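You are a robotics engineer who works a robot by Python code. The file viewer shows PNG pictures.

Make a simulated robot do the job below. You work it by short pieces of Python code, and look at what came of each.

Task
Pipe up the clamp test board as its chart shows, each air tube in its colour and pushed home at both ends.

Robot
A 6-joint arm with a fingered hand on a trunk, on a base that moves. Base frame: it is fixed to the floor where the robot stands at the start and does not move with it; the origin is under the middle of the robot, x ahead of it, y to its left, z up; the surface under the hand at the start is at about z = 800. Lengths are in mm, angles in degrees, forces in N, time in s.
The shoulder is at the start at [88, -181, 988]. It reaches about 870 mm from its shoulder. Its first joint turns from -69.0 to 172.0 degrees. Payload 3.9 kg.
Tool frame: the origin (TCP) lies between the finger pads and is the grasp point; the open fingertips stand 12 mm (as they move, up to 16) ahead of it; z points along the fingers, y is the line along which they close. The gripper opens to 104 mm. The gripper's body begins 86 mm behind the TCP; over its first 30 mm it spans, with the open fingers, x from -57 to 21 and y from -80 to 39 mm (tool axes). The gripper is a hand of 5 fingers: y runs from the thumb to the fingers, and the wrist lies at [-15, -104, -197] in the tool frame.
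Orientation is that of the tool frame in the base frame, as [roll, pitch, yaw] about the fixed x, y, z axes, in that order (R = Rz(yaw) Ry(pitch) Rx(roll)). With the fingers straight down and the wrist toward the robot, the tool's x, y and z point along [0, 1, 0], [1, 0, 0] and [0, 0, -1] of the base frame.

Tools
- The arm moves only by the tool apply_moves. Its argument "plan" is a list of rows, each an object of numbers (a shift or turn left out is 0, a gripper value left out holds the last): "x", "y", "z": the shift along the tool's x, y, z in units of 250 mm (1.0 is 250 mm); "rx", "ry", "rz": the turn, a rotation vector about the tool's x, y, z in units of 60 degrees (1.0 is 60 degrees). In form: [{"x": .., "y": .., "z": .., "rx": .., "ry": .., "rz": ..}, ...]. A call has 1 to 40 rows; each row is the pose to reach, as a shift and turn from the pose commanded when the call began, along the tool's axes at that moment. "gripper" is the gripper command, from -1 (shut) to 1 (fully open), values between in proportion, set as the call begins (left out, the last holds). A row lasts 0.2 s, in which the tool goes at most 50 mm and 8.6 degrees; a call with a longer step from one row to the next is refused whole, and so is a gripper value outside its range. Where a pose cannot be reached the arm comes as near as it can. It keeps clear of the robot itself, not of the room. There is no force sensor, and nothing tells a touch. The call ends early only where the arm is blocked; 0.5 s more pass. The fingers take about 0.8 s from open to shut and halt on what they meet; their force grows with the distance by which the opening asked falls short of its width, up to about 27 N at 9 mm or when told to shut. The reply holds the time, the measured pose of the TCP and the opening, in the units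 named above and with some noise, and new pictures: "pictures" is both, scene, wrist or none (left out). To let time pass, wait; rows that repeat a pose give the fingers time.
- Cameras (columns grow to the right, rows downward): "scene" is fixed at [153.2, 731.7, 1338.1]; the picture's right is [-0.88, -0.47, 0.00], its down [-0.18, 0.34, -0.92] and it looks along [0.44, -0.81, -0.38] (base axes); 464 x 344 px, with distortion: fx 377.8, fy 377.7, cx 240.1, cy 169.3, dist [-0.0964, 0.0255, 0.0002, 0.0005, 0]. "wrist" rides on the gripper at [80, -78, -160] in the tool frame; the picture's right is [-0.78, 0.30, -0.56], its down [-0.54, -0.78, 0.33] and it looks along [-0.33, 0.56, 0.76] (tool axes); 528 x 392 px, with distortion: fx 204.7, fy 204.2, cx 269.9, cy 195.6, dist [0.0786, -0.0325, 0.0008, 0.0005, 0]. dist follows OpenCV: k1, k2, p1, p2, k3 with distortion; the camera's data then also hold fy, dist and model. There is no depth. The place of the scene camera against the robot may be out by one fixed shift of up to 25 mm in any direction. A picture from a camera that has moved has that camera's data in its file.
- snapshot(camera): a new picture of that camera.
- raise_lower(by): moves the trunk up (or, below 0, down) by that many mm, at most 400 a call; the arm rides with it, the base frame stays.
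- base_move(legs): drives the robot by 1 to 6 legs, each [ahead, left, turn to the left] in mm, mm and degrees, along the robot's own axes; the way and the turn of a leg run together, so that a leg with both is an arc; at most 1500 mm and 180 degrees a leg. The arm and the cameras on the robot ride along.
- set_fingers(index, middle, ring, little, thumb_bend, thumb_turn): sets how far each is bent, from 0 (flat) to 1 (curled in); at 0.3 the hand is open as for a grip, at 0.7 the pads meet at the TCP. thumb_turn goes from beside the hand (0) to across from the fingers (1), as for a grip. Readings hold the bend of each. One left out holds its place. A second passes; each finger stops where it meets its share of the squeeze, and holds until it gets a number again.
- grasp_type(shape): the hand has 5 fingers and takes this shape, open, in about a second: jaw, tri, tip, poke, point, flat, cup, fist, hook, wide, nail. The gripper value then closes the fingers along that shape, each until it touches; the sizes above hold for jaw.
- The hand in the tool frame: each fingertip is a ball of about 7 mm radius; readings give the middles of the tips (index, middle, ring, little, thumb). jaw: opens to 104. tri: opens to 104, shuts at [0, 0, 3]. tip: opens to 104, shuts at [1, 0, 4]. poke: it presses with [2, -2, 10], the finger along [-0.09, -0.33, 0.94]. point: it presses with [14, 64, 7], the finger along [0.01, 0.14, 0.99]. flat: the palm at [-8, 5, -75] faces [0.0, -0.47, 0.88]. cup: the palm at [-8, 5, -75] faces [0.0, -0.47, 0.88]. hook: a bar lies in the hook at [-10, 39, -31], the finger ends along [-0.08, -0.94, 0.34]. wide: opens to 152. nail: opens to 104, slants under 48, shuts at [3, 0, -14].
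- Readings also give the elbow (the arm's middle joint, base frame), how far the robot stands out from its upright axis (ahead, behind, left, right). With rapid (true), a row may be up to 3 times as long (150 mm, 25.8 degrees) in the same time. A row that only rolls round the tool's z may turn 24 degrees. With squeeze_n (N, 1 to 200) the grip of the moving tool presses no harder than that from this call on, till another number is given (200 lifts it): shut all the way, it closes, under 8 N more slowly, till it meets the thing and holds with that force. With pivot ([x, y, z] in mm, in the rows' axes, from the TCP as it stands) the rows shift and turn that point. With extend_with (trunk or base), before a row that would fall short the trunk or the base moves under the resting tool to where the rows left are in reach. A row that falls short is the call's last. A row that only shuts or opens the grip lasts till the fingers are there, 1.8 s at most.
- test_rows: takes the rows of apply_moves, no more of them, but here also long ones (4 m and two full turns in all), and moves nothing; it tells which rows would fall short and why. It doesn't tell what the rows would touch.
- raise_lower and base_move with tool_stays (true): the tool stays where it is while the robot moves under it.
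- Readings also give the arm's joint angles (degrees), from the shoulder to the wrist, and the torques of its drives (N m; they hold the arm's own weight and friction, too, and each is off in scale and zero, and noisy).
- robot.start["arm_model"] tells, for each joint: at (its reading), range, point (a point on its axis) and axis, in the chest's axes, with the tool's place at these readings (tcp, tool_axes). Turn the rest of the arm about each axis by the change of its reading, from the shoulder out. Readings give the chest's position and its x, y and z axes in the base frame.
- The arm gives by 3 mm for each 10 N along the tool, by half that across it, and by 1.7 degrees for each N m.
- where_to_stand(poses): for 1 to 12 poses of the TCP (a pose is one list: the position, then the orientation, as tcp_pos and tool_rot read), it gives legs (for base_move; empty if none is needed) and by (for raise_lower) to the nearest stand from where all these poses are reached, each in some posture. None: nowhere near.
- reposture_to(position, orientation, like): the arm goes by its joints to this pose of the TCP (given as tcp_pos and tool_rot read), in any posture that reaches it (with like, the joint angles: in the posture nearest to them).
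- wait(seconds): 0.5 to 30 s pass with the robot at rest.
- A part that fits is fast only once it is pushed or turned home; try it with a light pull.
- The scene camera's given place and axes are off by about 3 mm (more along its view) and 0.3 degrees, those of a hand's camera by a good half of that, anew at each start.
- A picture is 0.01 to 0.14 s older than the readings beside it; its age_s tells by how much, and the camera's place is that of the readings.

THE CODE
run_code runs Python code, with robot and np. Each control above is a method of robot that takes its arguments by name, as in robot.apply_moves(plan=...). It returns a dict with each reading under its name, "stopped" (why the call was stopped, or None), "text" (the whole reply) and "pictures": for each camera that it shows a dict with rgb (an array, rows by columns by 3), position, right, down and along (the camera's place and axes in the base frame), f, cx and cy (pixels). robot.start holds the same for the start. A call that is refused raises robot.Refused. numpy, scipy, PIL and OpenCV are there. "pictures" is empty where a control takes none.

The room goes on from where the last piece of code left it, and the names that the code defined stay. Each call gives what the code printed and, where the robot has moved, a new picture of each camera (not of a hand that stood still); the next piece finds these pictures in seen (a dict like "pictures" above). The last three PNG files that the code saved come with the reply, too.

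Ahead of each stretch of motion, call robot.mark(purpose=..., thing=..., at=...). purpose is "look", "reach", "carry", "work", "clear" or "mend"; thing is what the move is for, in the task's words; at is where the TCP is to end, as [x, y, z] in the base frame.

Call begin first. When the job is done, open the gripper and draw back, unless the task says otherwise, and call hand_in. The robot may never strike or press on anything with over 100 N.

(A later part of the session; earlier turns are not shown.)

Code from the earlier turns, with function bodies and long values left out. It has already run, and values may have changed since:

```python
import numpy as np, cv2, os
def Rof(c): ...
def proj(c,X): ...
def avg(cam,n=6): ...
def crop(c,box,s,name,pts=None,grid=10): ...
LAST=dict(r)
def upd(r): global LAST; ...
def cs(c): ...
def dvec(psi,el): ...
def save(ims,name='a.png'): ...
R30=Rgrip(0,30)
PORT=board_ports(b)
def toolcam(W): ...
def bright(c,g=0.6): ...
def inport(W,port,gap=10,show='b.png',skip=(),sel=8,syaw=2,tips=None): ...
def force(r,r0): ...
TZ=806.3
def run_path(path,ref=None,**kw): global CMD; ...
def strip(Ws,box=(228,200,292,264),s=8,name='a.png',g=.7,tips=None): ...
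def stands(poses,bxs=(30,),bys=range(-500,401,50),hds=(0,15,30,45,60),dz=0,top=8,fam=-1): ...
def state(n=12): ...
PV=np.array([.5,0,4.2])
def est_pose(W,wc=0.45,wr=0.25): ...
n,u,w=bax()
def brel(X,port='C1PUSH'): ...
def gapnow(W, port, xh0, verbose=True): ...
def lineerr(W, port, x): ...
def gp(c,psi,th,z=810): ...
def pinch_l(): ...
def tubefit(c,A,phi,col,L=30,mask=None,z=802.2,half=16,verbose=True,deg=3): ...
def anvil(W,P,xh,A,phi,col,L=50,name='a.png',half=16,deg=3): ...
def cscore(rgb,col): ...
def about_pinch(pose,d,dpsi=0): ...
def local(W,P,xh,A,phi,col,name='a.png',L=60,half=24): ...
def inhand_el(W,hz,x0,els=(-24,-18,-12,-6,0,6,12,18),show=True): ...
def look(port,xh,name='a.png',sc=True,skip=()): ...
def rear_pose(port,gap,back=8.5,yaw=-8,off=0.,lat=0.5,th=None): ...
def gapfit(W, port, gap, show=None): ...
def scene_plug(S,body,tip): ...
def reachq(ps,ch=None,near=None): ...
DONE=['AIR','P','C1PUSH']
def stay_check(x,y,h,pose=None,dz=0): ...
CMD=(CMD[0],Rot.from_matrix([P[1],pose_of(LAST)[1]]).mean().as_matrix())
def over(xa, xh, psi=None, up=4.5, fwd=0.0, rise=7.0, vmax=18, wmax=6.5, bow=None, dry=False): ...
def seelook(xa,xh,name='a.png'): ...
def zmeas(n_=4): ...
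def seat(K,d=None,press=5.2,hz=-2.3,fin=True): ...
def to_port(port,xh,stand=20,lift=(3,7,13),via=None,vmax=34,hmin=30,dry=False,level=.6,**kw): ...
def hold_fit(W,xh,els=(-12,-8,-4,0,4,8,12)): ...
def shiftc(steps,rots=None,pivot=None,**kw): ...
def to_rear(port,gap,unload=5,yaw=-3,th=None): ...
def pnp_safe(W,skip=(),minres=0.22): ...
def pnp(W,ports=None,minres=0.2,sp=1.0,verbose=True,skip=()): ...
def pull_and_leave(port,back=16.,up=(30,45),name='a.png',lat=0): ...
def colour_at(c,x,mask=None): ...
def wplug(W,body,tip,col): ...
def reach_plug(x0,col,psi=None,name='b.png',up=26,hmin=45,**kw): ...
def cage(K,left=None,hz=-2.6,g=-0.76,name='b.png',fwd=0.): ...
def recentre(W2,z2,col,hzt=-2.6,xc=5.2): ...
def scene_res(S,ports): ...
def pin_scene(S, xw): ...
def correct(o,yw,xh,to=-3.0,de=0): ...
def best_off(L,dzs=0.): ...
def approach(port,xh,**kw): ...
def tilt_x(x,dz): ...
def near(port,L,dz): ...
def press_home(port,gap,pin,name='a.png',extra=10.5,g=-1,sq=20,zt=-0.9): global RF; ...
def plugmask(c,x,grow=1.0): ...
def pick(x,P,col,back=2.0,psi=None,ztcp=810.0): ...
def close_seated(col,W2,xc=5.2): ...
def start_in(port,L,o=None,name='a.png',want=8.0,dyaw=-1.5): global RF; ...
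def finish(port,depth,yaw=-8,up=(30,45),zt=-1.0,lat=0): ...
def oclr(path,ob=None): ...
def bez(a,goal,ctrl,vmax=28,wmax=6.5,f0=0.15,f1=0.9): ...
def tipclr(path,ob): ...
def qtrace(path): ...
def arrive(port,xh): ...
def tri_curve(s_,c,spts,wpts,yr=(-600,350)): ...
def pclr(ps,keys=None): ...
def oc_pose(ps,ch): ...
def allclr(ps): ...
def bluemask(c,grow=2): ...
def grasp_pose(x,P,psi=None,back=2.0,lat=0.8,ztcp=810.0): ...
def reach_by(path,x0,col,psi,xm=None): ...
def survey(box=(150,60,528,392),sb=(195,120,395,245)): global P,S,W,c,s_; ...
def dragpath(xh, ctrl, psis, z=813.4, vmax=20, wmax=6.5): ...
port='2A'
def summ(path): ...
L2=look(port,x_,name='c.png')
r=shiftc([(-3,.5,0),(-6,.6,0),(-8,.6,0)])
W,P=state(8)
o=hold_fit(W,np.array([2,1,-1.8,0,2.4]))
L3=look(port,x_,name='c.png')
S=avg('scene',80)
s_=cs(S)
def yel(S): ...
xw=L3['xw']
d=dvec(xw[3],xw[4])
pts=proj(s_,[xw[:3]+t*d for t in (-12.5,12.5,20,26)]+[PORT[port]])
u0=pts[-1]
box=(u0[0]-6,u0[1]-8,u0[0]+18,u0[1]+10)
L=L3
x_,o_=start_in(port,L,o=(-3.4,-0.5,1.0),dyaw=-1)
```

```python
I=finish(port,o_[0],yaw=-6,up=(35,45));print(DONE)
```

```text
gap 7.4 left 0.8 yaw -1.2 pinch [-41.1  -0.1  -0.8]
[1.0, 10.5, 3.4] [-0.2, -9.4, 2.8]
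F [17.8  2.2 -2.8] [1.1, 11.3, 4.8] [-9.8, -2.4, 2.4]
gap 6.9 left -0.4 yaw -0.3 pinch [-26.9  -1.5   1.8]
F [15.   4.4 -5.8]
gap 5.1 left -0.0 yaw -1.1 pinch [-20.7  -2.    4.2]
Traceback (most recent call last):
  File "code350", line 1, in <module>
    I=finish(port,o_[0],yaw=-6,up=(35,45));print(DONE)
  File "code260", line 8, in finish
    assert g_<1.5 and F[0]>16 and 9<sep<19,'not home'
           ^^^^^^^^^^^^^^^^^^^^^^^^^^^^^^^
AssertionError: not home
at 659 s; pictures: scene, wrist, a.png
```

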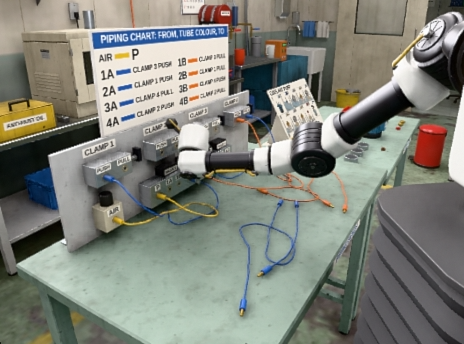

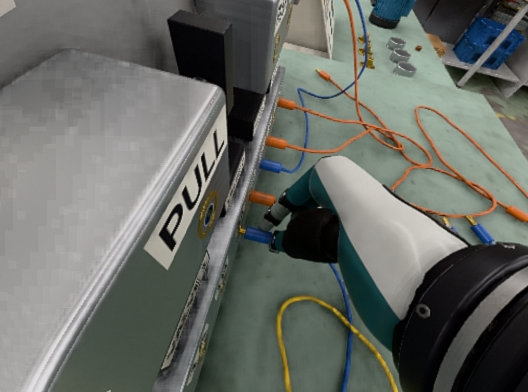

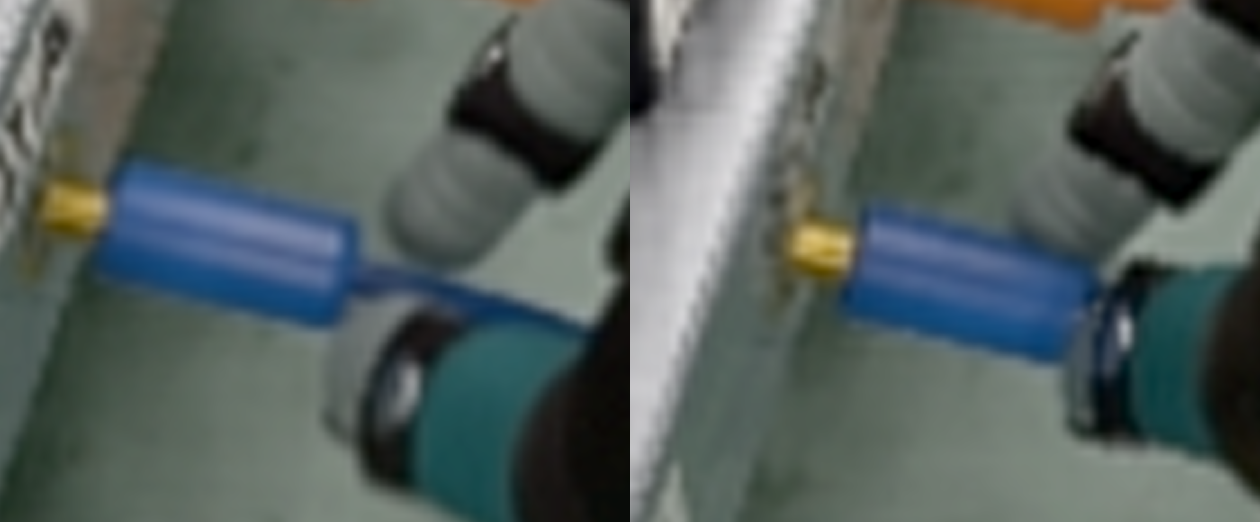

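```python
robot.mark(purpose='mend',thing='regrip the tube behind the plug in port '+port,at=rear_pose(port,6.5)[0].round(0).tolist())
g=rear_pose(port,6.5,yaw=-5,off=0.2);a=CMD
print(brel(CMD[0]+CMD[1]@PV,port),brel(g[0]+g[1]@PV,port))
r=run_path([(a[0]+(g[0]-a[0])*f,a[1]) for f in (.2,.4,.6)])
r=run_path([(a[0]+(g[0]-a[0])*f,g[1]) for f in (.7,.85,1)],gripper=-0.62)
W,P=state(10);ps=est_pose(W,.5,.5);g_=gapfit(W,port,6.5);pin=brel(ps[0]+ps[1]@PV,port);print(r['fingertips'],r['finger bend'] if 'finger bend' in r else '')
crop(bright(W,.6),(215,175,335,275),9,'a.png',None,10);print(r['text'][-900:])
```

```text
[-15.3   1.7   1.1] [-40.   -0.5   0.2]
gap 5.9 left 0.1 yaw -1.8 pinch [-39.8  -0.3  -1.3]
[[-0.5, 18.4, 3.4], [-8.6, -2.9, -48.0], [-25.3, -5.7, -56.0], [-37.4, -7.1, -63.1], [-0.6, -18.0, 2.4]] 
time_s: 661.0
tcp_pos: [756.2, -132.5, 857.2]
tool_rot: [-179.9, -28.1, -7.8]
opening: 21.8
shape: tip
bend: [0.61, 0.94, 0.96, 0.97, 0.62, 1.0]
fingertips: [[-0.5, 18.4, 3.4], [-8.6, -2.9, -48.0], [-25.3, -5.7, -56.0], [-37.4, -7.1, -63.1], [-0.6, -18.0, 2.4]]
joint angles: [21.6, 34.7, 0.0, 59.1, -13.2, -82.3, 131.4]
joint torques: [11.46, 11.33, -0.13, 5.22, -1.37, -0.07, -0.05]
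elbow: [354.6, -53.5, 1039.6]
joints allow a turn about the tool's z of: [50.0, -110.0]
trunk travel left (down, up): [-384.0, 73.0]
robot x, y, heading: [26.8, 166.5, 35.6]
stands out: [461.0, 298.0, 284.0, 698.0]
chest position: [9.5, 146.6, 1280.9]
chest axes: [[0.8113, 0.5844, -0.0159], [-0.5844, 0.8114, 0.0038], [0.0151, 0.0062, 0.9999]]
at 661 s; pictures: scene, wrist, a.png
```

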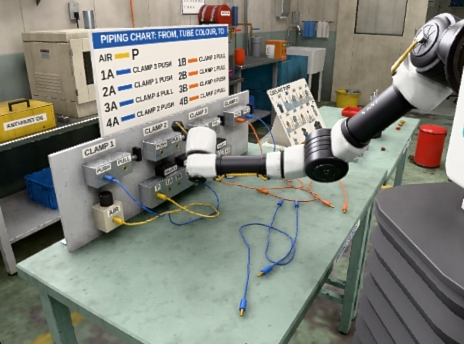

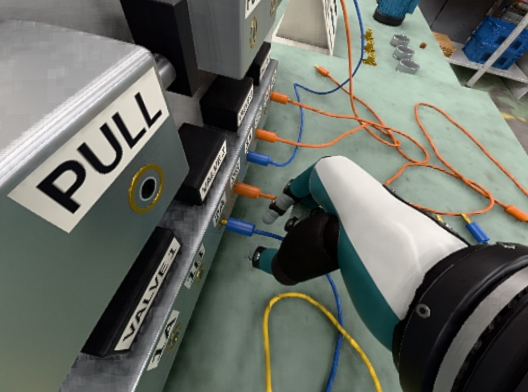

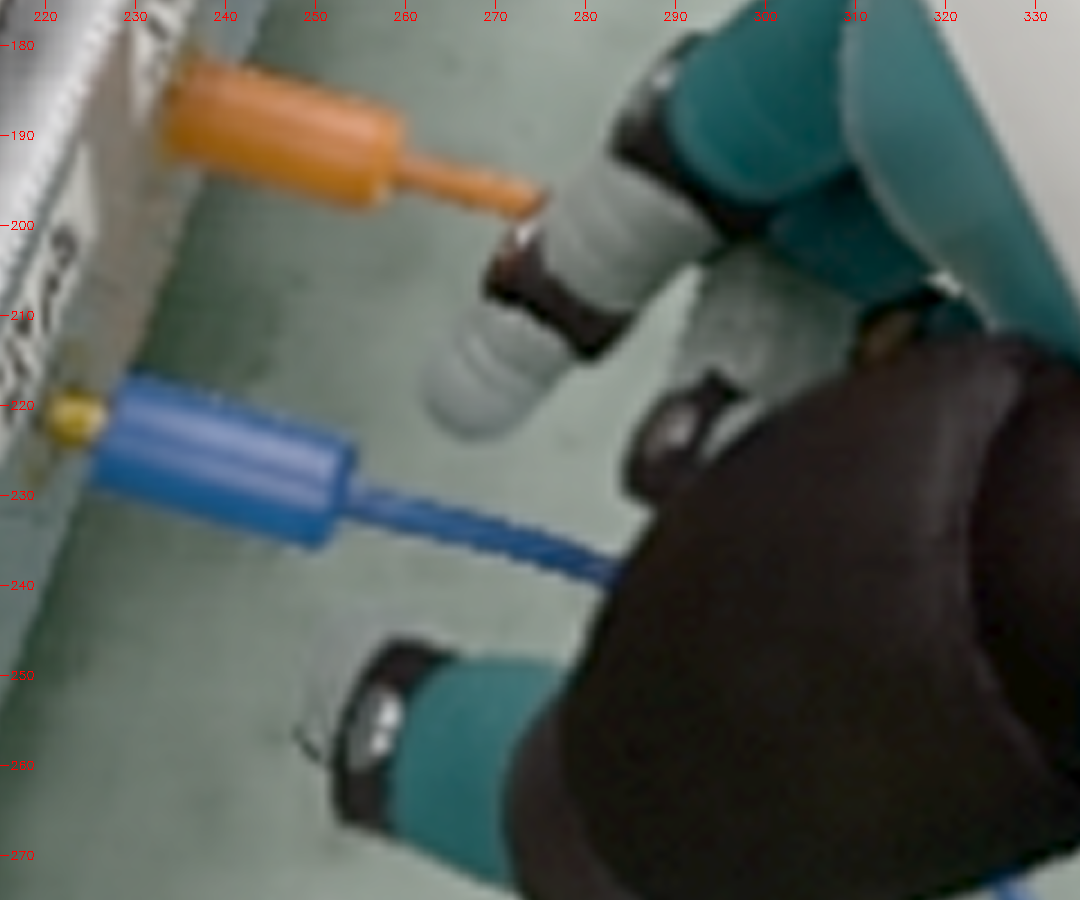

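```python
def press_home(port,gap,pin,name='a.png',extra=10.5,g=-1,sq=20,zt=-0.9):
    global RF
    l=np.clip(-0.3-pin[1],-3,3)*.8;v=np.clip(zt-pin[2],-3,3)*.8;free=-pin[0]-(gap+25+5.3);adv=max(0,free-3.4)
    r=shiftc([(adv,l,v)]*3,gripper=g,squeeze_n=sq);RF=LAST;T=max(free-adv,0)+gap+extra;W,P=state(4);Ws=[W];print(r['fingertips'][0],r['fingertips'][4])
    sep=r['fingertips'][0][1]-r['fingertips'][4][1]
    if sep<11 or sep>17.6:
        strip(Ws,box=(216,200,286,258),s=9,name=name);print('tips not right on the tube');return gap,np.zeros(3)
    robot.mark(purpose='work',thing='press the plug home in port '+port,at=(PORT[port]-33*n+3*w).round(0).tolist())
    m=int(np.ceil(T/3));r=shiftc([(T*f,1.8*f,.8*f) for f in np.linspace(0,1,m+1)[1:]]);W,P=state(8);F=force(r,RF);print('F',F,r['fingertips'][0],r['fingertips'][4]);g=gapfit(W,port,0.5);Ws.append(W)
    strip(Ws,box=(216,200,286,258),s=9,name=name);return g,F
g_,F=press_home(port,g_,pin,zt=-1.0)
```

```text
[2.2, 0.8, 3.0] [-1.4, -3.8, 4.3]
tips not right on the tube
at 663 s; pictures: scene, wrist, a.png
```

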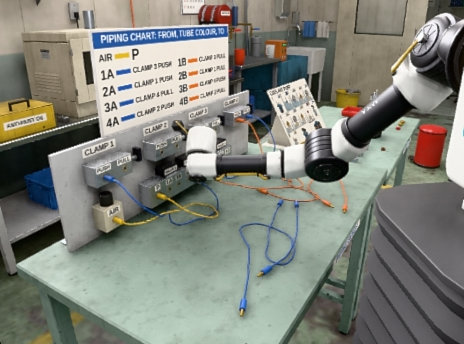

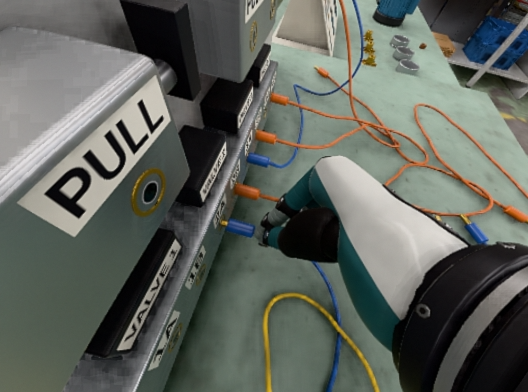

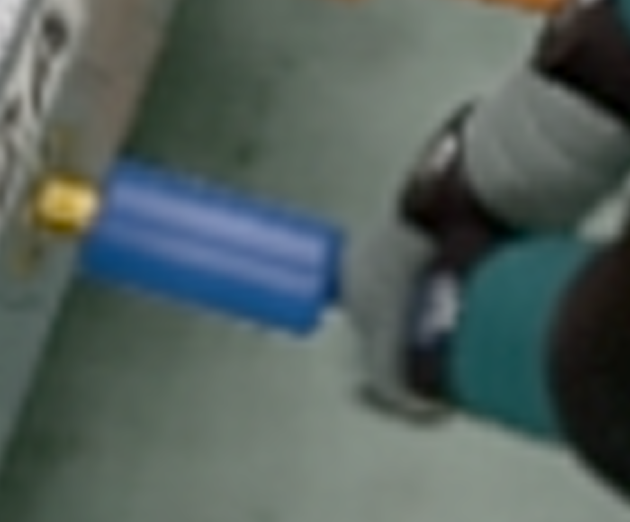

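```python
Wc,Pc=state(12);Sc=avg('scene',40)
r=upd(robot.apply_moves(plan=[dict(x=0)]*3,gripper=-0.62))
W,P=state(16);c2,ims=pnp(W,skip=(port,));M=Rof(c2).T@Rof(toolcam(W));pose=(c2['position']-M@toolcam(W)['position'],M@R30)
print('pnp pinch',brel(pose[0]+pose[1]@PV,port),'kin',brel(P[0]+P[1]@PV,port),brel(np.array(LAST['tcp_pos'])+P[1]@PV,port),'cmd',brel(CMD[0]+CMD[1]@PV,port),'PV',PV,R30@PV)
print('tips',[brel(pose[0]+pose[1]@np.array(r['fingertips'][i]),port) for i in (0,4)])
I_=inport(W,port,gap=5.9,show='b.png')
S=avg('scene',40);s_=cs(S);pts=proj(s_,[PORT[port]-t*n for t in (0,6,31,40,50,60)]);u0=pts[0];box=(u0[0]-4,u0[1]-8,u0[0]+24,u0[1]+12)
save([crop(bright(cs(Sc),.6),box,26,None,pts,0),crop(bright(s_,.6),box,26,None,pts,0)],'c.png')
```

```text
pnp [-1.1  0.5  0.4] {'1A': [0.1, -0.0], '1B': [-0.3, -0.2], 'C2PULL': [0.0, 0.1]}
pnp pinch [-39.7  -1.1  -0.1] kin [-41.   -1.4   0.7] [-40.6  -0.9  -0.2] cmd [-39.9  -0.6   0.4] PV [0.5 0.  4.2] [ 2.4  0.  -3.5]
tips [array([-41.4, -18.3,  -0.4]), array([-39. ,  16.6,   0.8])]
pnp [-1.1  0.5  0.4] {'1A': [0.1, -0.0], '1B': [-0.3, -0.2], 'C2PULL': [0.0, 0.1]}
front (in,left,up) [-6.2 -0.8  0.2] yaw 0.1 el -1.6 e 4.9 | centre in level frame [23.4  2.2 -2.9]
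at 670 s; pictures: scene, wrist, b.png, c.png
```

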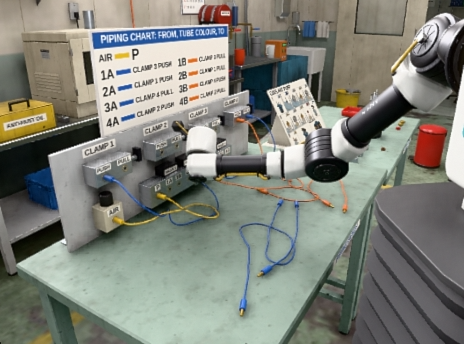

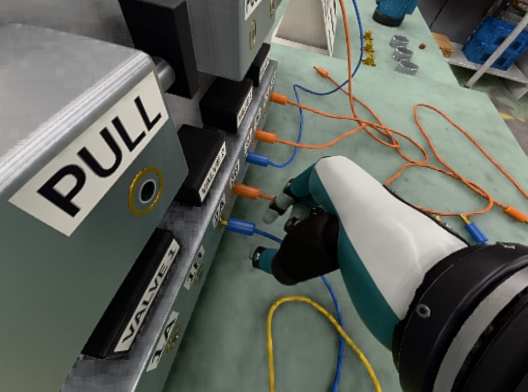

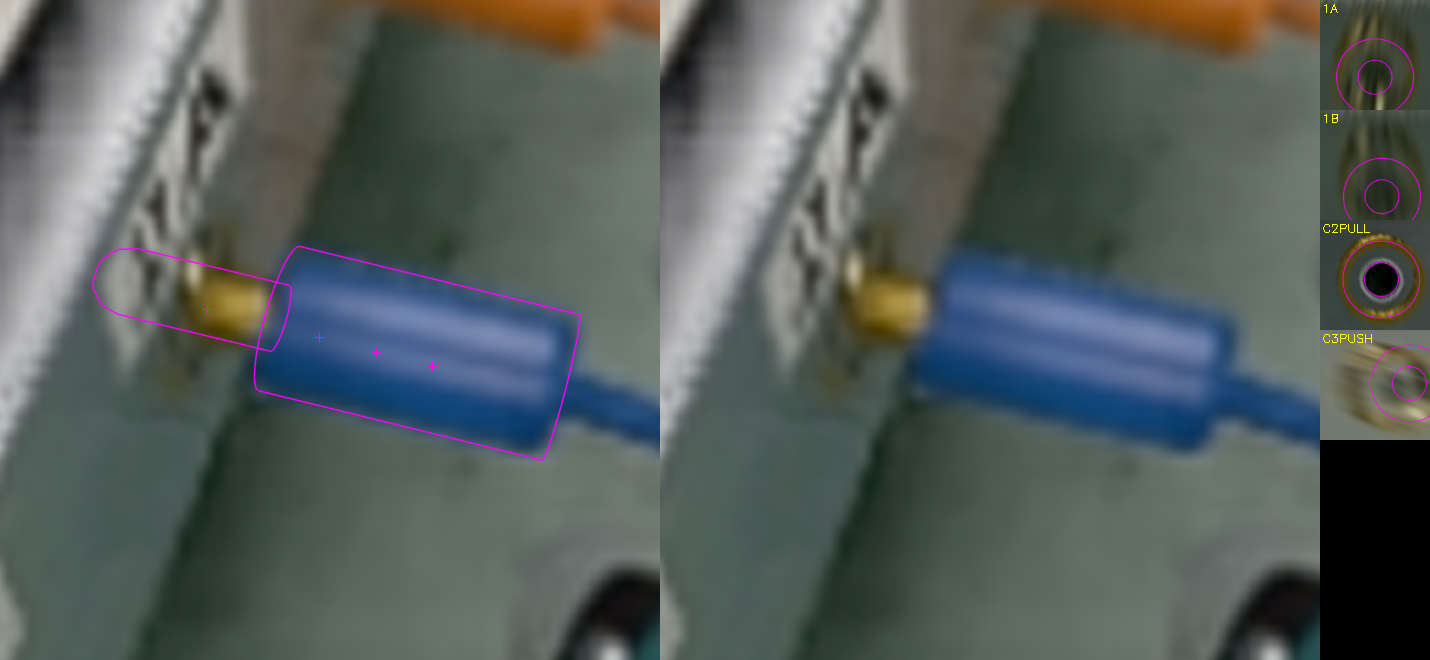

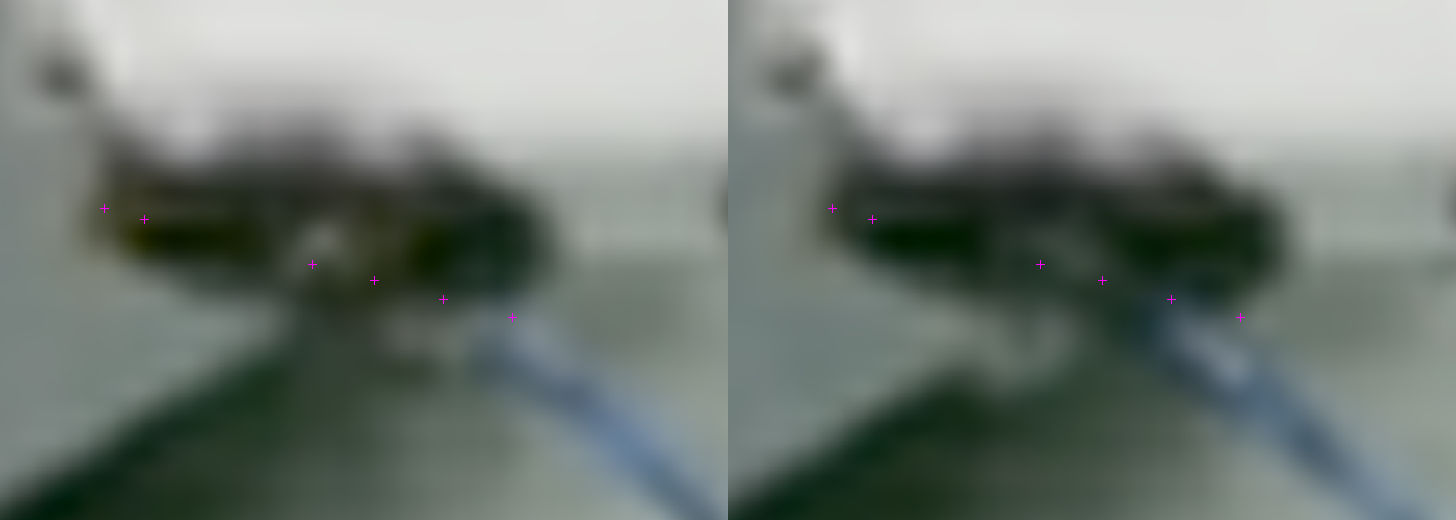

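```python
pin=np.array([-40.0,-0.9,0.3])
r=shiftc([(0,.4,-1.2),(0,.4,-1.8)]);W,P=state(8);ps=est_pose(W,.5,.5);pin=brel(ps[0]+ps[1]@PV,port);print(pin)
g_,F=press_home(port,6.1,pin,zt=min(pin[2],-1.2))
```

```text
[-39.3   0.3  -0.9]
[1.5, 3.5, 4.2] [-0.6, -1.8, 3.6]
tips not right on the tube
at 673 s; pictures: scene, wrist, a.png
```

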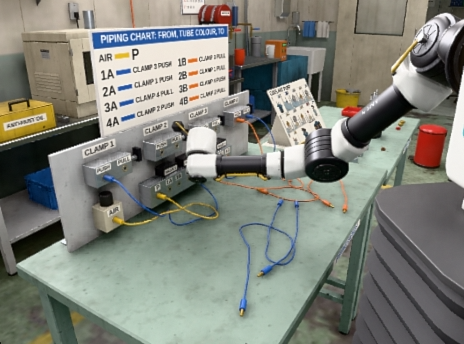

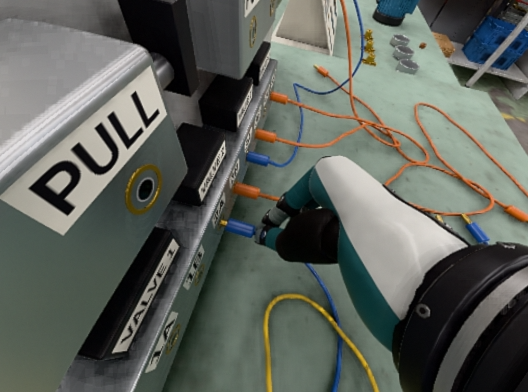

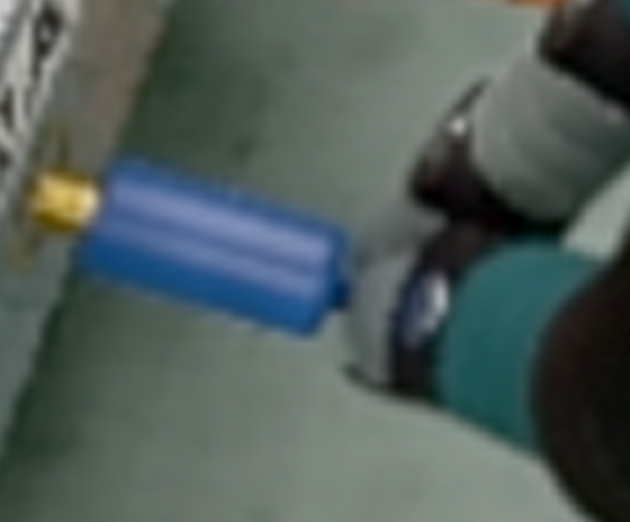

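```python
Wc2,Pc2=state(16);Sc2=avg('scene',40);box=(u0[0]+4,u0[1]-3,u0[0]+32,u0[1]+24)
save([crop(bright(cs(k),.6),box,17,None,pts,0) for k in (S,Sc,Sc2)],'c.png')
save([crop(bright(k,.55),(235,205,345,305),6,None,None,0) for k in (W,Wc2)],'a.png')
print(LAST['fingertips'],LAST['bend'],LAST['opening'])
```

```text
[[1.5, 3.5, 4.2], [-8.1, -3.7, -50.3], [-24.6, -7.2, -58.4], [-36.4, -8.3, -64.2], [-0.6, -1.8, 3.6]] [0.69, 0.95, 0.97, 0.98, 0.7, 1.0] 0.4
at 673 s; pictures: c.png, a.png
```

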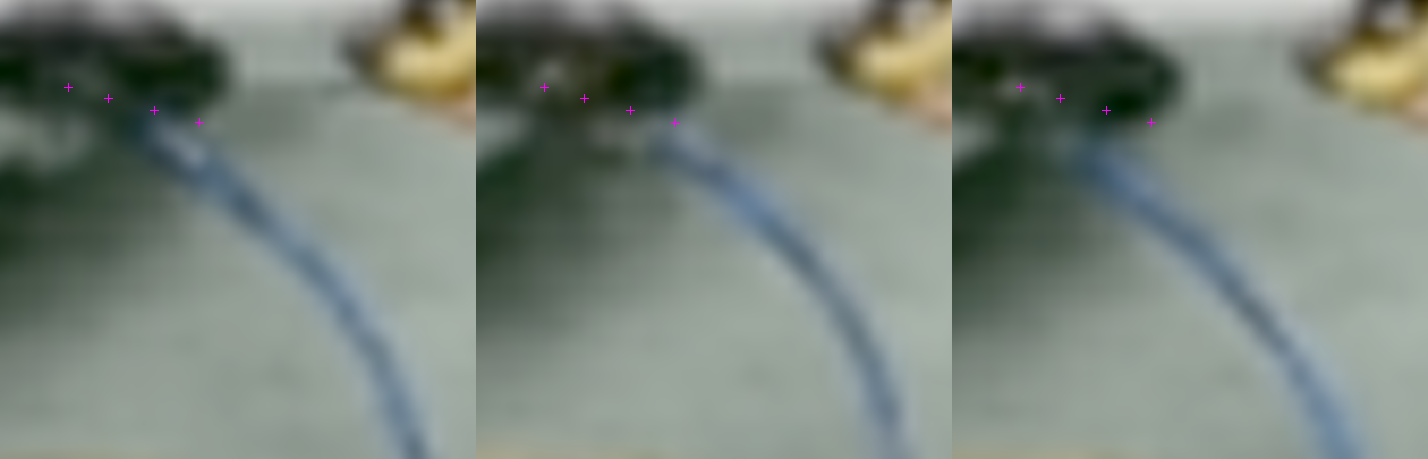

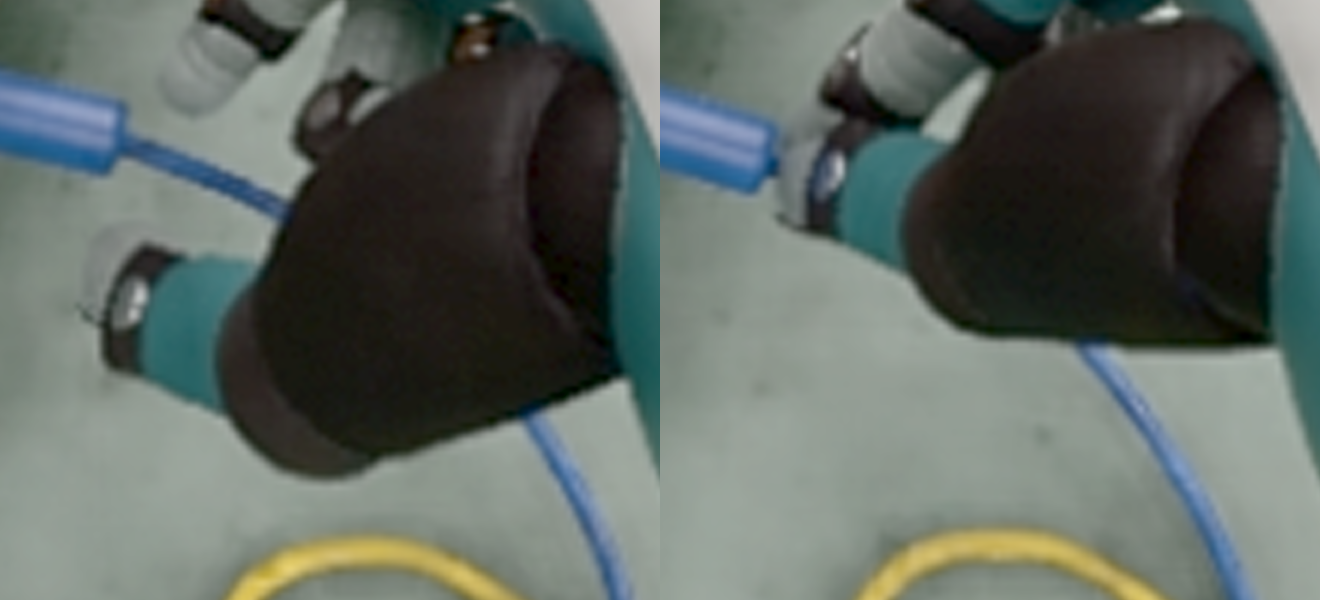

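```python
r=shiftc([(0,0,0),(0,0,0),(0,-.3,.6)],gripper=-0.66)
r=shiftc([(0,0,0),(.5,0,0),(1,0,0)],gripper=-0.985)
W,P=state(8);ps=est_pose(W,.5,.5);pin=brel(ps[0]+ps[1]@PV,port);print(pin,r['fingertips'][0],r['fingertips'][4],r['opening'])
strip([W],box=(216,200,296,262),s=10,name='a.png')
```

```text
[-39.5  -0.8  -0.3] [1.9, 3.9, 4.1] [0.5, -5.9, 4.2] 0.0
at 676 s; pictures: scene, wrist, a.png
```

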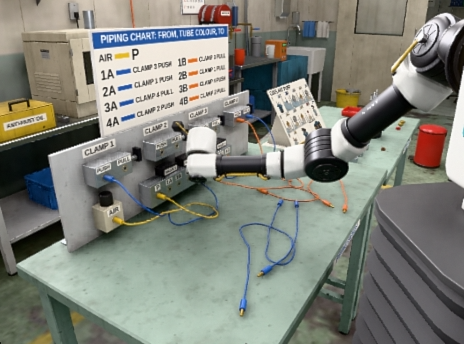

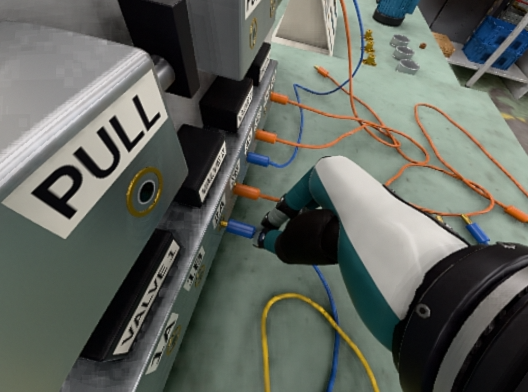

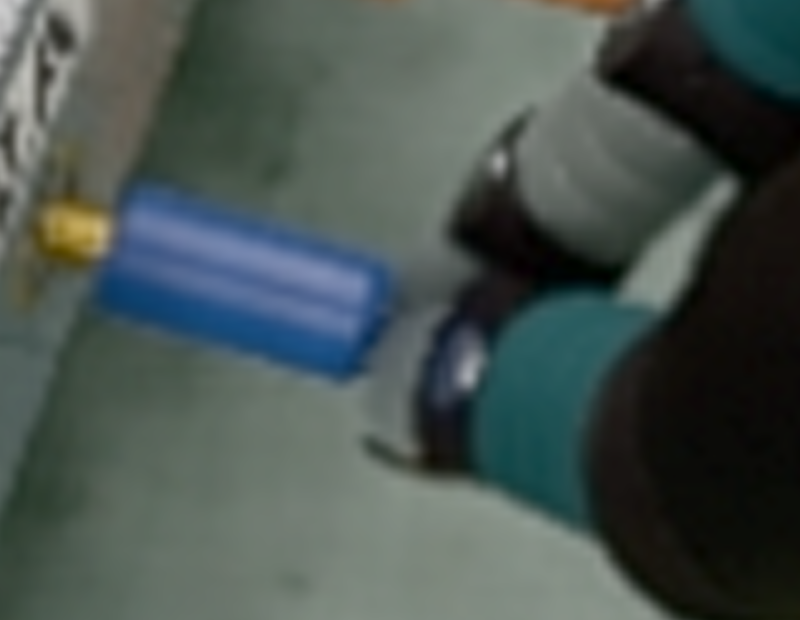

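```python
Sc3=avg('scene',40)
save([crop(bright(cs(k),.6),box,17,None,pts,0) for k in (S,Sc2,Sc3)],'c.png')
W,P=state(16);save([crop(bright(W,.5),(235,205,345,305),9,None,None,0)],'a.png');print(force(LAST,RF),LAST['fingertips'],LAST['bend'])
I_=inport(W,port,gap=6,show=None)
```

```text
[-0.5  0.4 -0.8] [[1.9, 3.9, 4.1], [-9.3, -3.9, -49.9], [-25.4, -7.2, -57.2], [-36.5, -7.3, -63.8], [0.5, -5.9, 4.2]] [0.69, 0.95, 0.97, 0.98, 0.7, 1.0]
pnp [-0.3 -0.6  1.4] {'1A': [0.2, -0.2], '1B': [-0.3, 0.4], 'C2PULL': [0.0, -0.2], 'C3PUSH': [-0.0, 0.2]}
front (in,left,up) [-6.   0.2 -0.3] yaw -0.8 el 2.8 e 5.1 | centre in level frame [22.8  4.1 -3. ]
at 676 s; pictures: c.png, a.png
```

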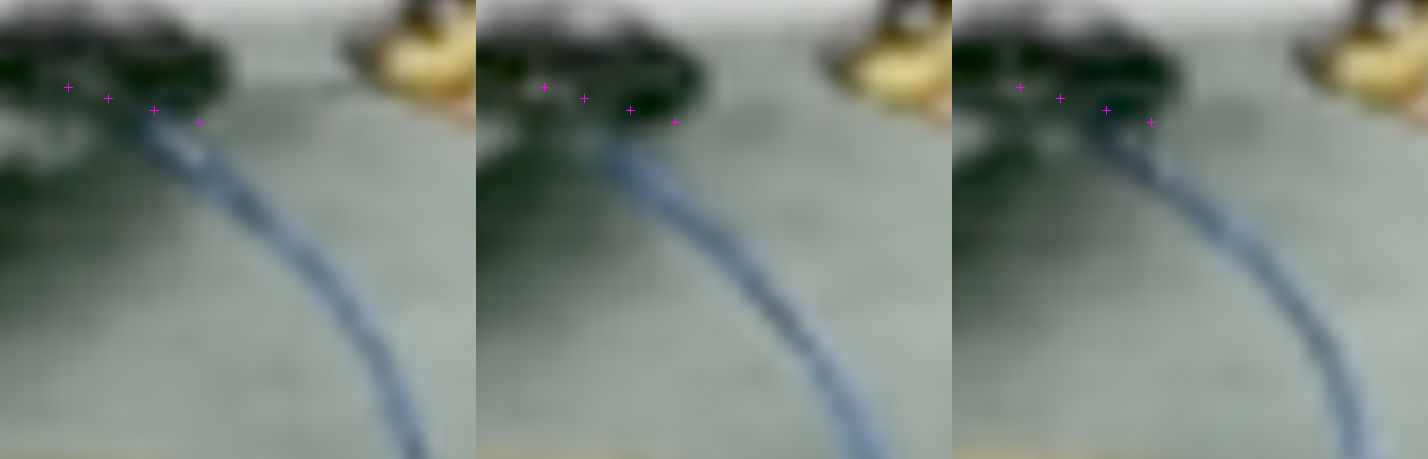

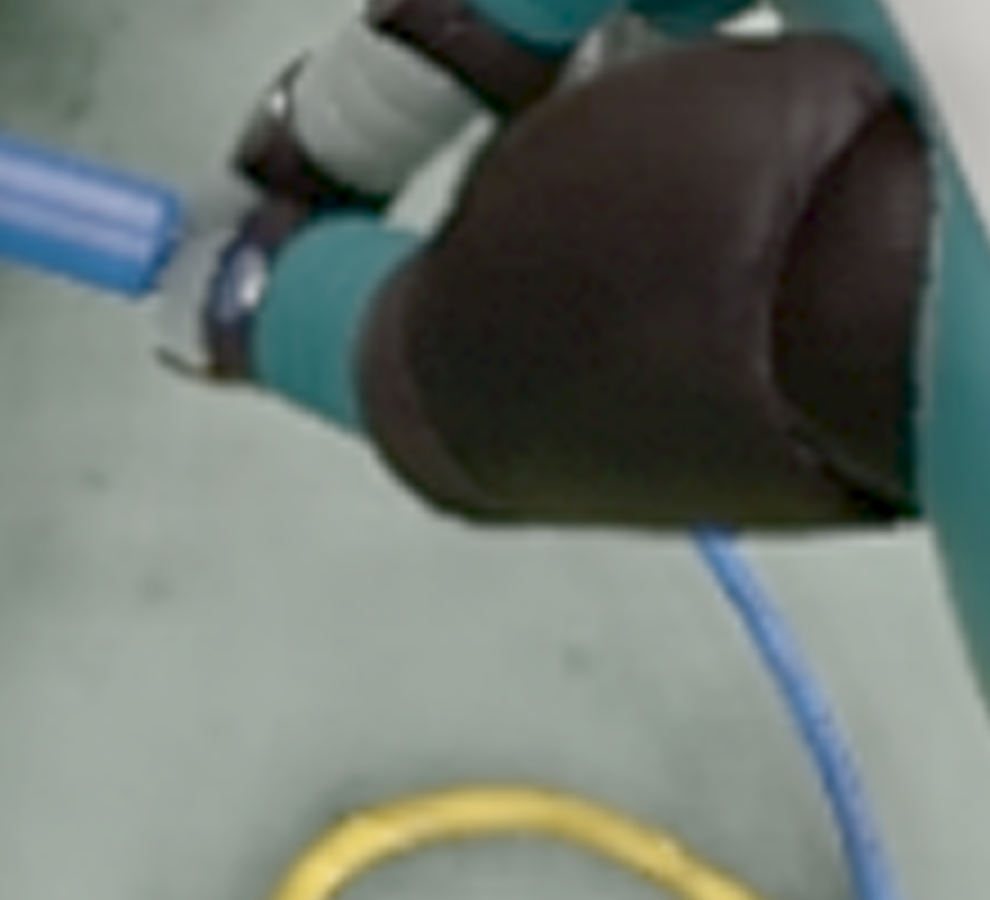

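```python
RF=LAST
robot.mark(purpose='work',thing='press the plug home in port '+port,at=(PORT[port]-33*n+3*w).round(0).tolist())
r=shiftc([(11*f,1.4*f,.1*f) for f in (.25,.5,.75,1)]);W,P=state(8);F=force(r,RF);print('F',F,r['fingertips'][0],r['fingertips'][4]);g_=gapfit(W,port,2);Ws=[W]
sep=r['fingertips'][0][1]-r['fingertips'][4][1]
if sep>7 and abs(r['fingertips'][0][0]-r['fingertips'][4][0])<4.5 and F[0]<19:
    T=min(7,max(g_,0)+(21-F[0])*.42);r=shiftc([(T*f,.7*f,.3*f) for f in (.35,.7,1)]);W,P=state(8);F=force(r,RF);print('F',F,r['fingertips'][0],r['fingertips'][4]);g_=gapfit(W,port,0.5);Ws.append(W)
strip(Ws,box=(216,200,286,258),s=9,name='a.png')
```

```text
F [18.7 -1.  -2.2] [2.3, 4.6, 4.0] [-0.4, -5.2, 4.2]
gap 6.5 left 0.3 yaw -1.8 pinch [-37.3  -1.6  -0.1]
F [22.8 -0.3 -3.8] [2.3, 4.6, 4.0] [-0.4, -5.2, 4.2]
gap 1.5 left 0.3 yaw -0.8 pinch [-30.9  -2.2  -1.3]
at 678 s; pictures: scene, wrist, a.png
```

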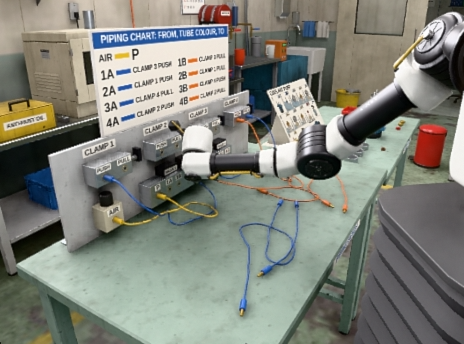

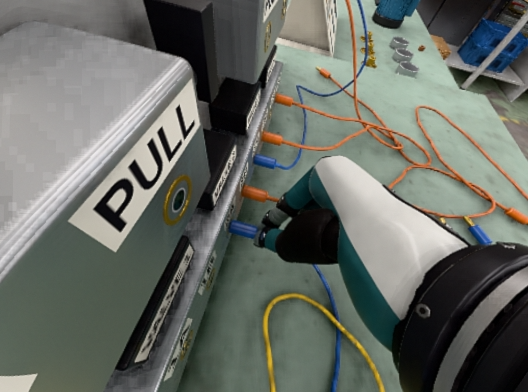

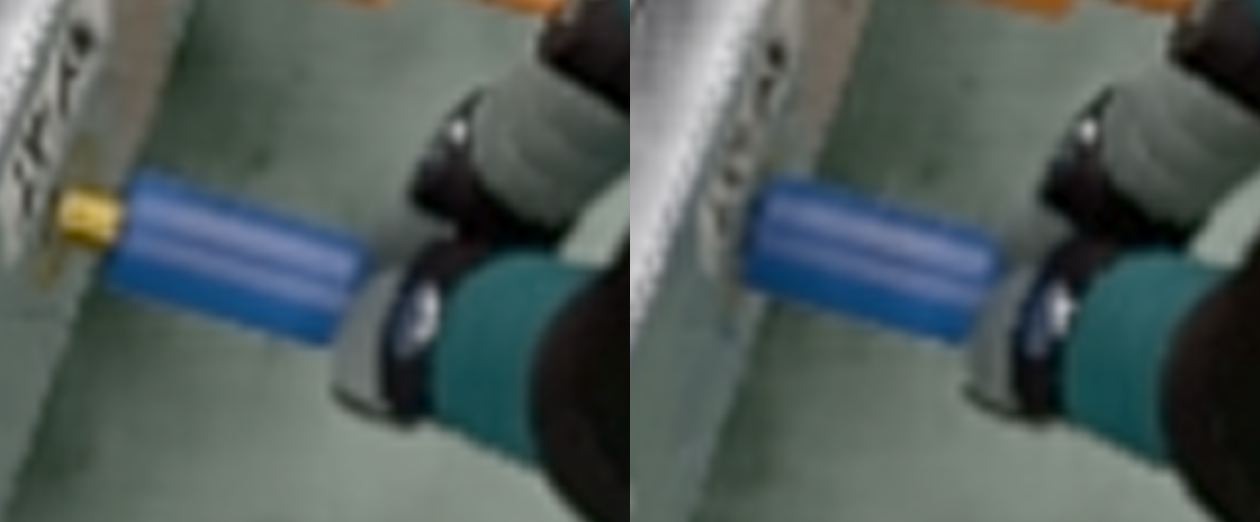

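```python
I=pull_and_leave(port,back=7.5+.42*F[0],up=(35,45),name='b.png');print(DONE)
```

```text
pull F [-5.9  0.1 -1.8] [2.3, 4.6, 4.0] [-0.4, -5.2, 4.2]
gap 0.9 left 1.6 yaw -1.7 pinch [-36.3  -0.5  -1.4]
pnp [-0.3 -2.1 -0.2] {'1A': [0.0, -0.1], '1B': [-0.1, 0.2], 'C2PULL': [0.0, -0.2], 'C3PUSH': [-0.1, -0.1], 'C3PULL': [0.1, 0.1]}
front (in,left,up) [-0.3  0.1 -0. ] yaw -0.2 el 0.7 e 4.6 | centre in level frame [ 62.8   6.6 -44.7]
measured - commanded [-1.3  1.  -3. ]
['AIR', 'P', 'C1PUSH', '3A', 'C4PULL', '3B', 'C4PUSH', '4B', '2B', '2A']
at 682 s; pictures: scene, wrist, b.png
```

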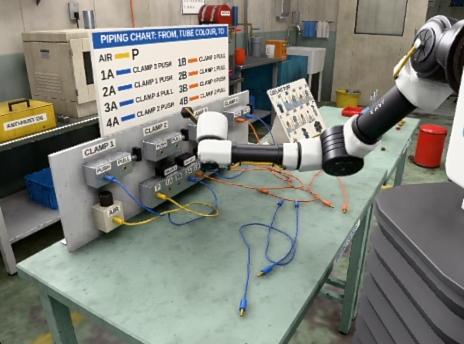

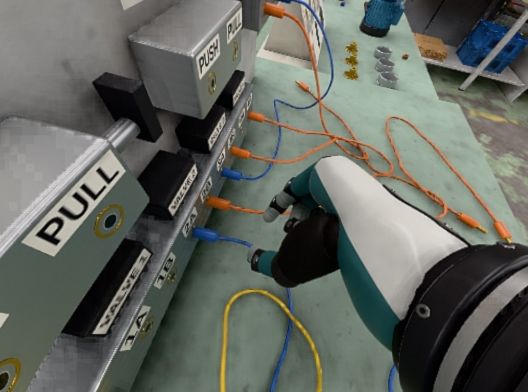

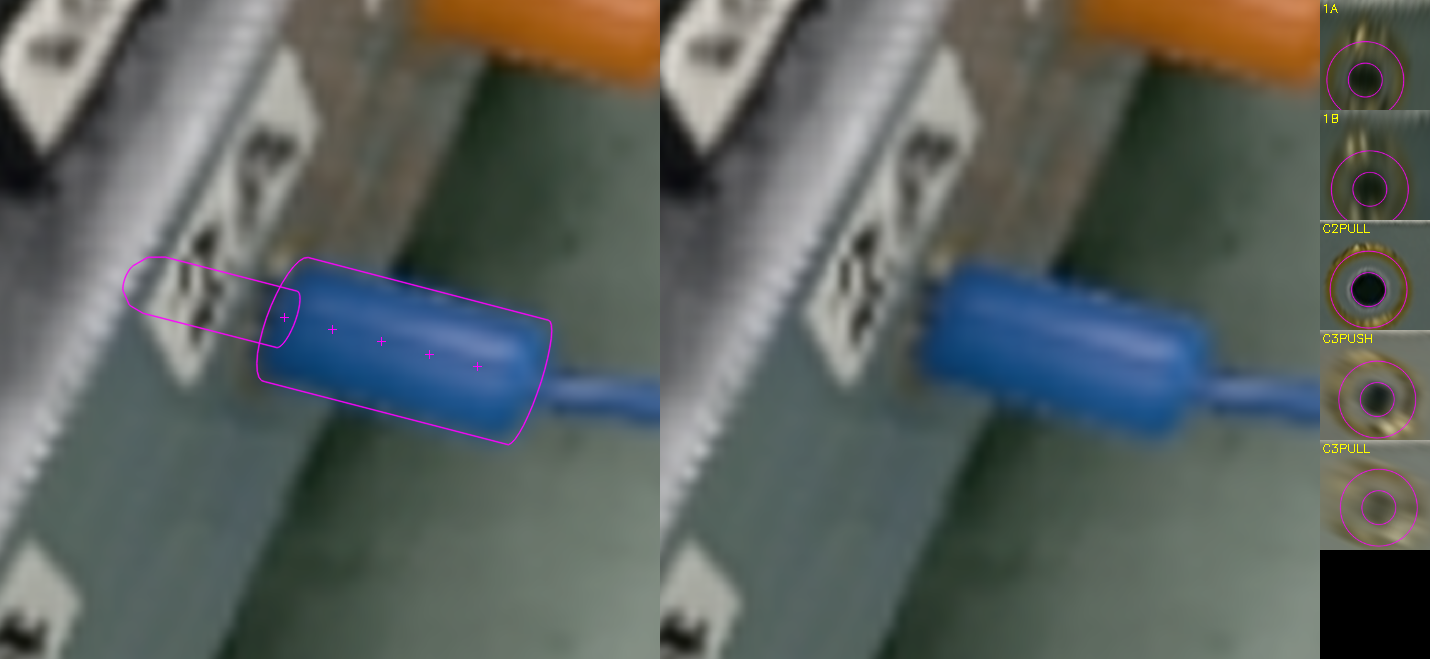

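```python
survey(box=(170,60,528,392),sb=(130,150,370,320))
xC1=np.array([518,-211,TZ,-73,0]);xC2=np.array([474,-223,TZ,-66,0])
xC1=scene_plug(s_,(281,202.5),(281.3,198));xC2=scene_plug(s_,(296,204),(295.5,199))
cand,s=stands([gp([518,-211],-68,28,812),gp([474,-223],-66,28,823)],bxs=(0,15,30),bys=range(150,326,25),hds=(-5,0,5,10,15,20),top=10)
```

```text
[ 721.2 -130.8  898.5] [26.9, 166.4, 35.6]
plug [ 520.6 -208.2  -80.8] sd [0.6 1.3 1.9] e 7.3
plug [ 474.3 -219.5  -65.4] sd [0.8 1.6 2. ] e 8.2
(30, 325, 10) [11. 12.] q7 [161. 158.]
(15, 325, 15) [10. 11.] q7 [162. 161.]
(30, 275, 5) [10.  9.] q7 [162. 157.]
(30, 300, 5) [ 9. 12.] q7 [162. 156.]
(30, 325, 15) [10.  9.] q7 [162. 163.]
(30, 300, 10) [11.  9.] q7 [161. 159.]
(15, 300, 10) [ 8. 11.] q7 [162. 158.]
(15, 275, 10) [9. 8.] q7 [163. 159.]
(15, 300, 15) [9. 8.] q7 [163. 162.]
(30, 250, 0) [ 8. 11.] q7 [164. 156.]
at 682 s; pictures: a.png, b.png, c.png
```

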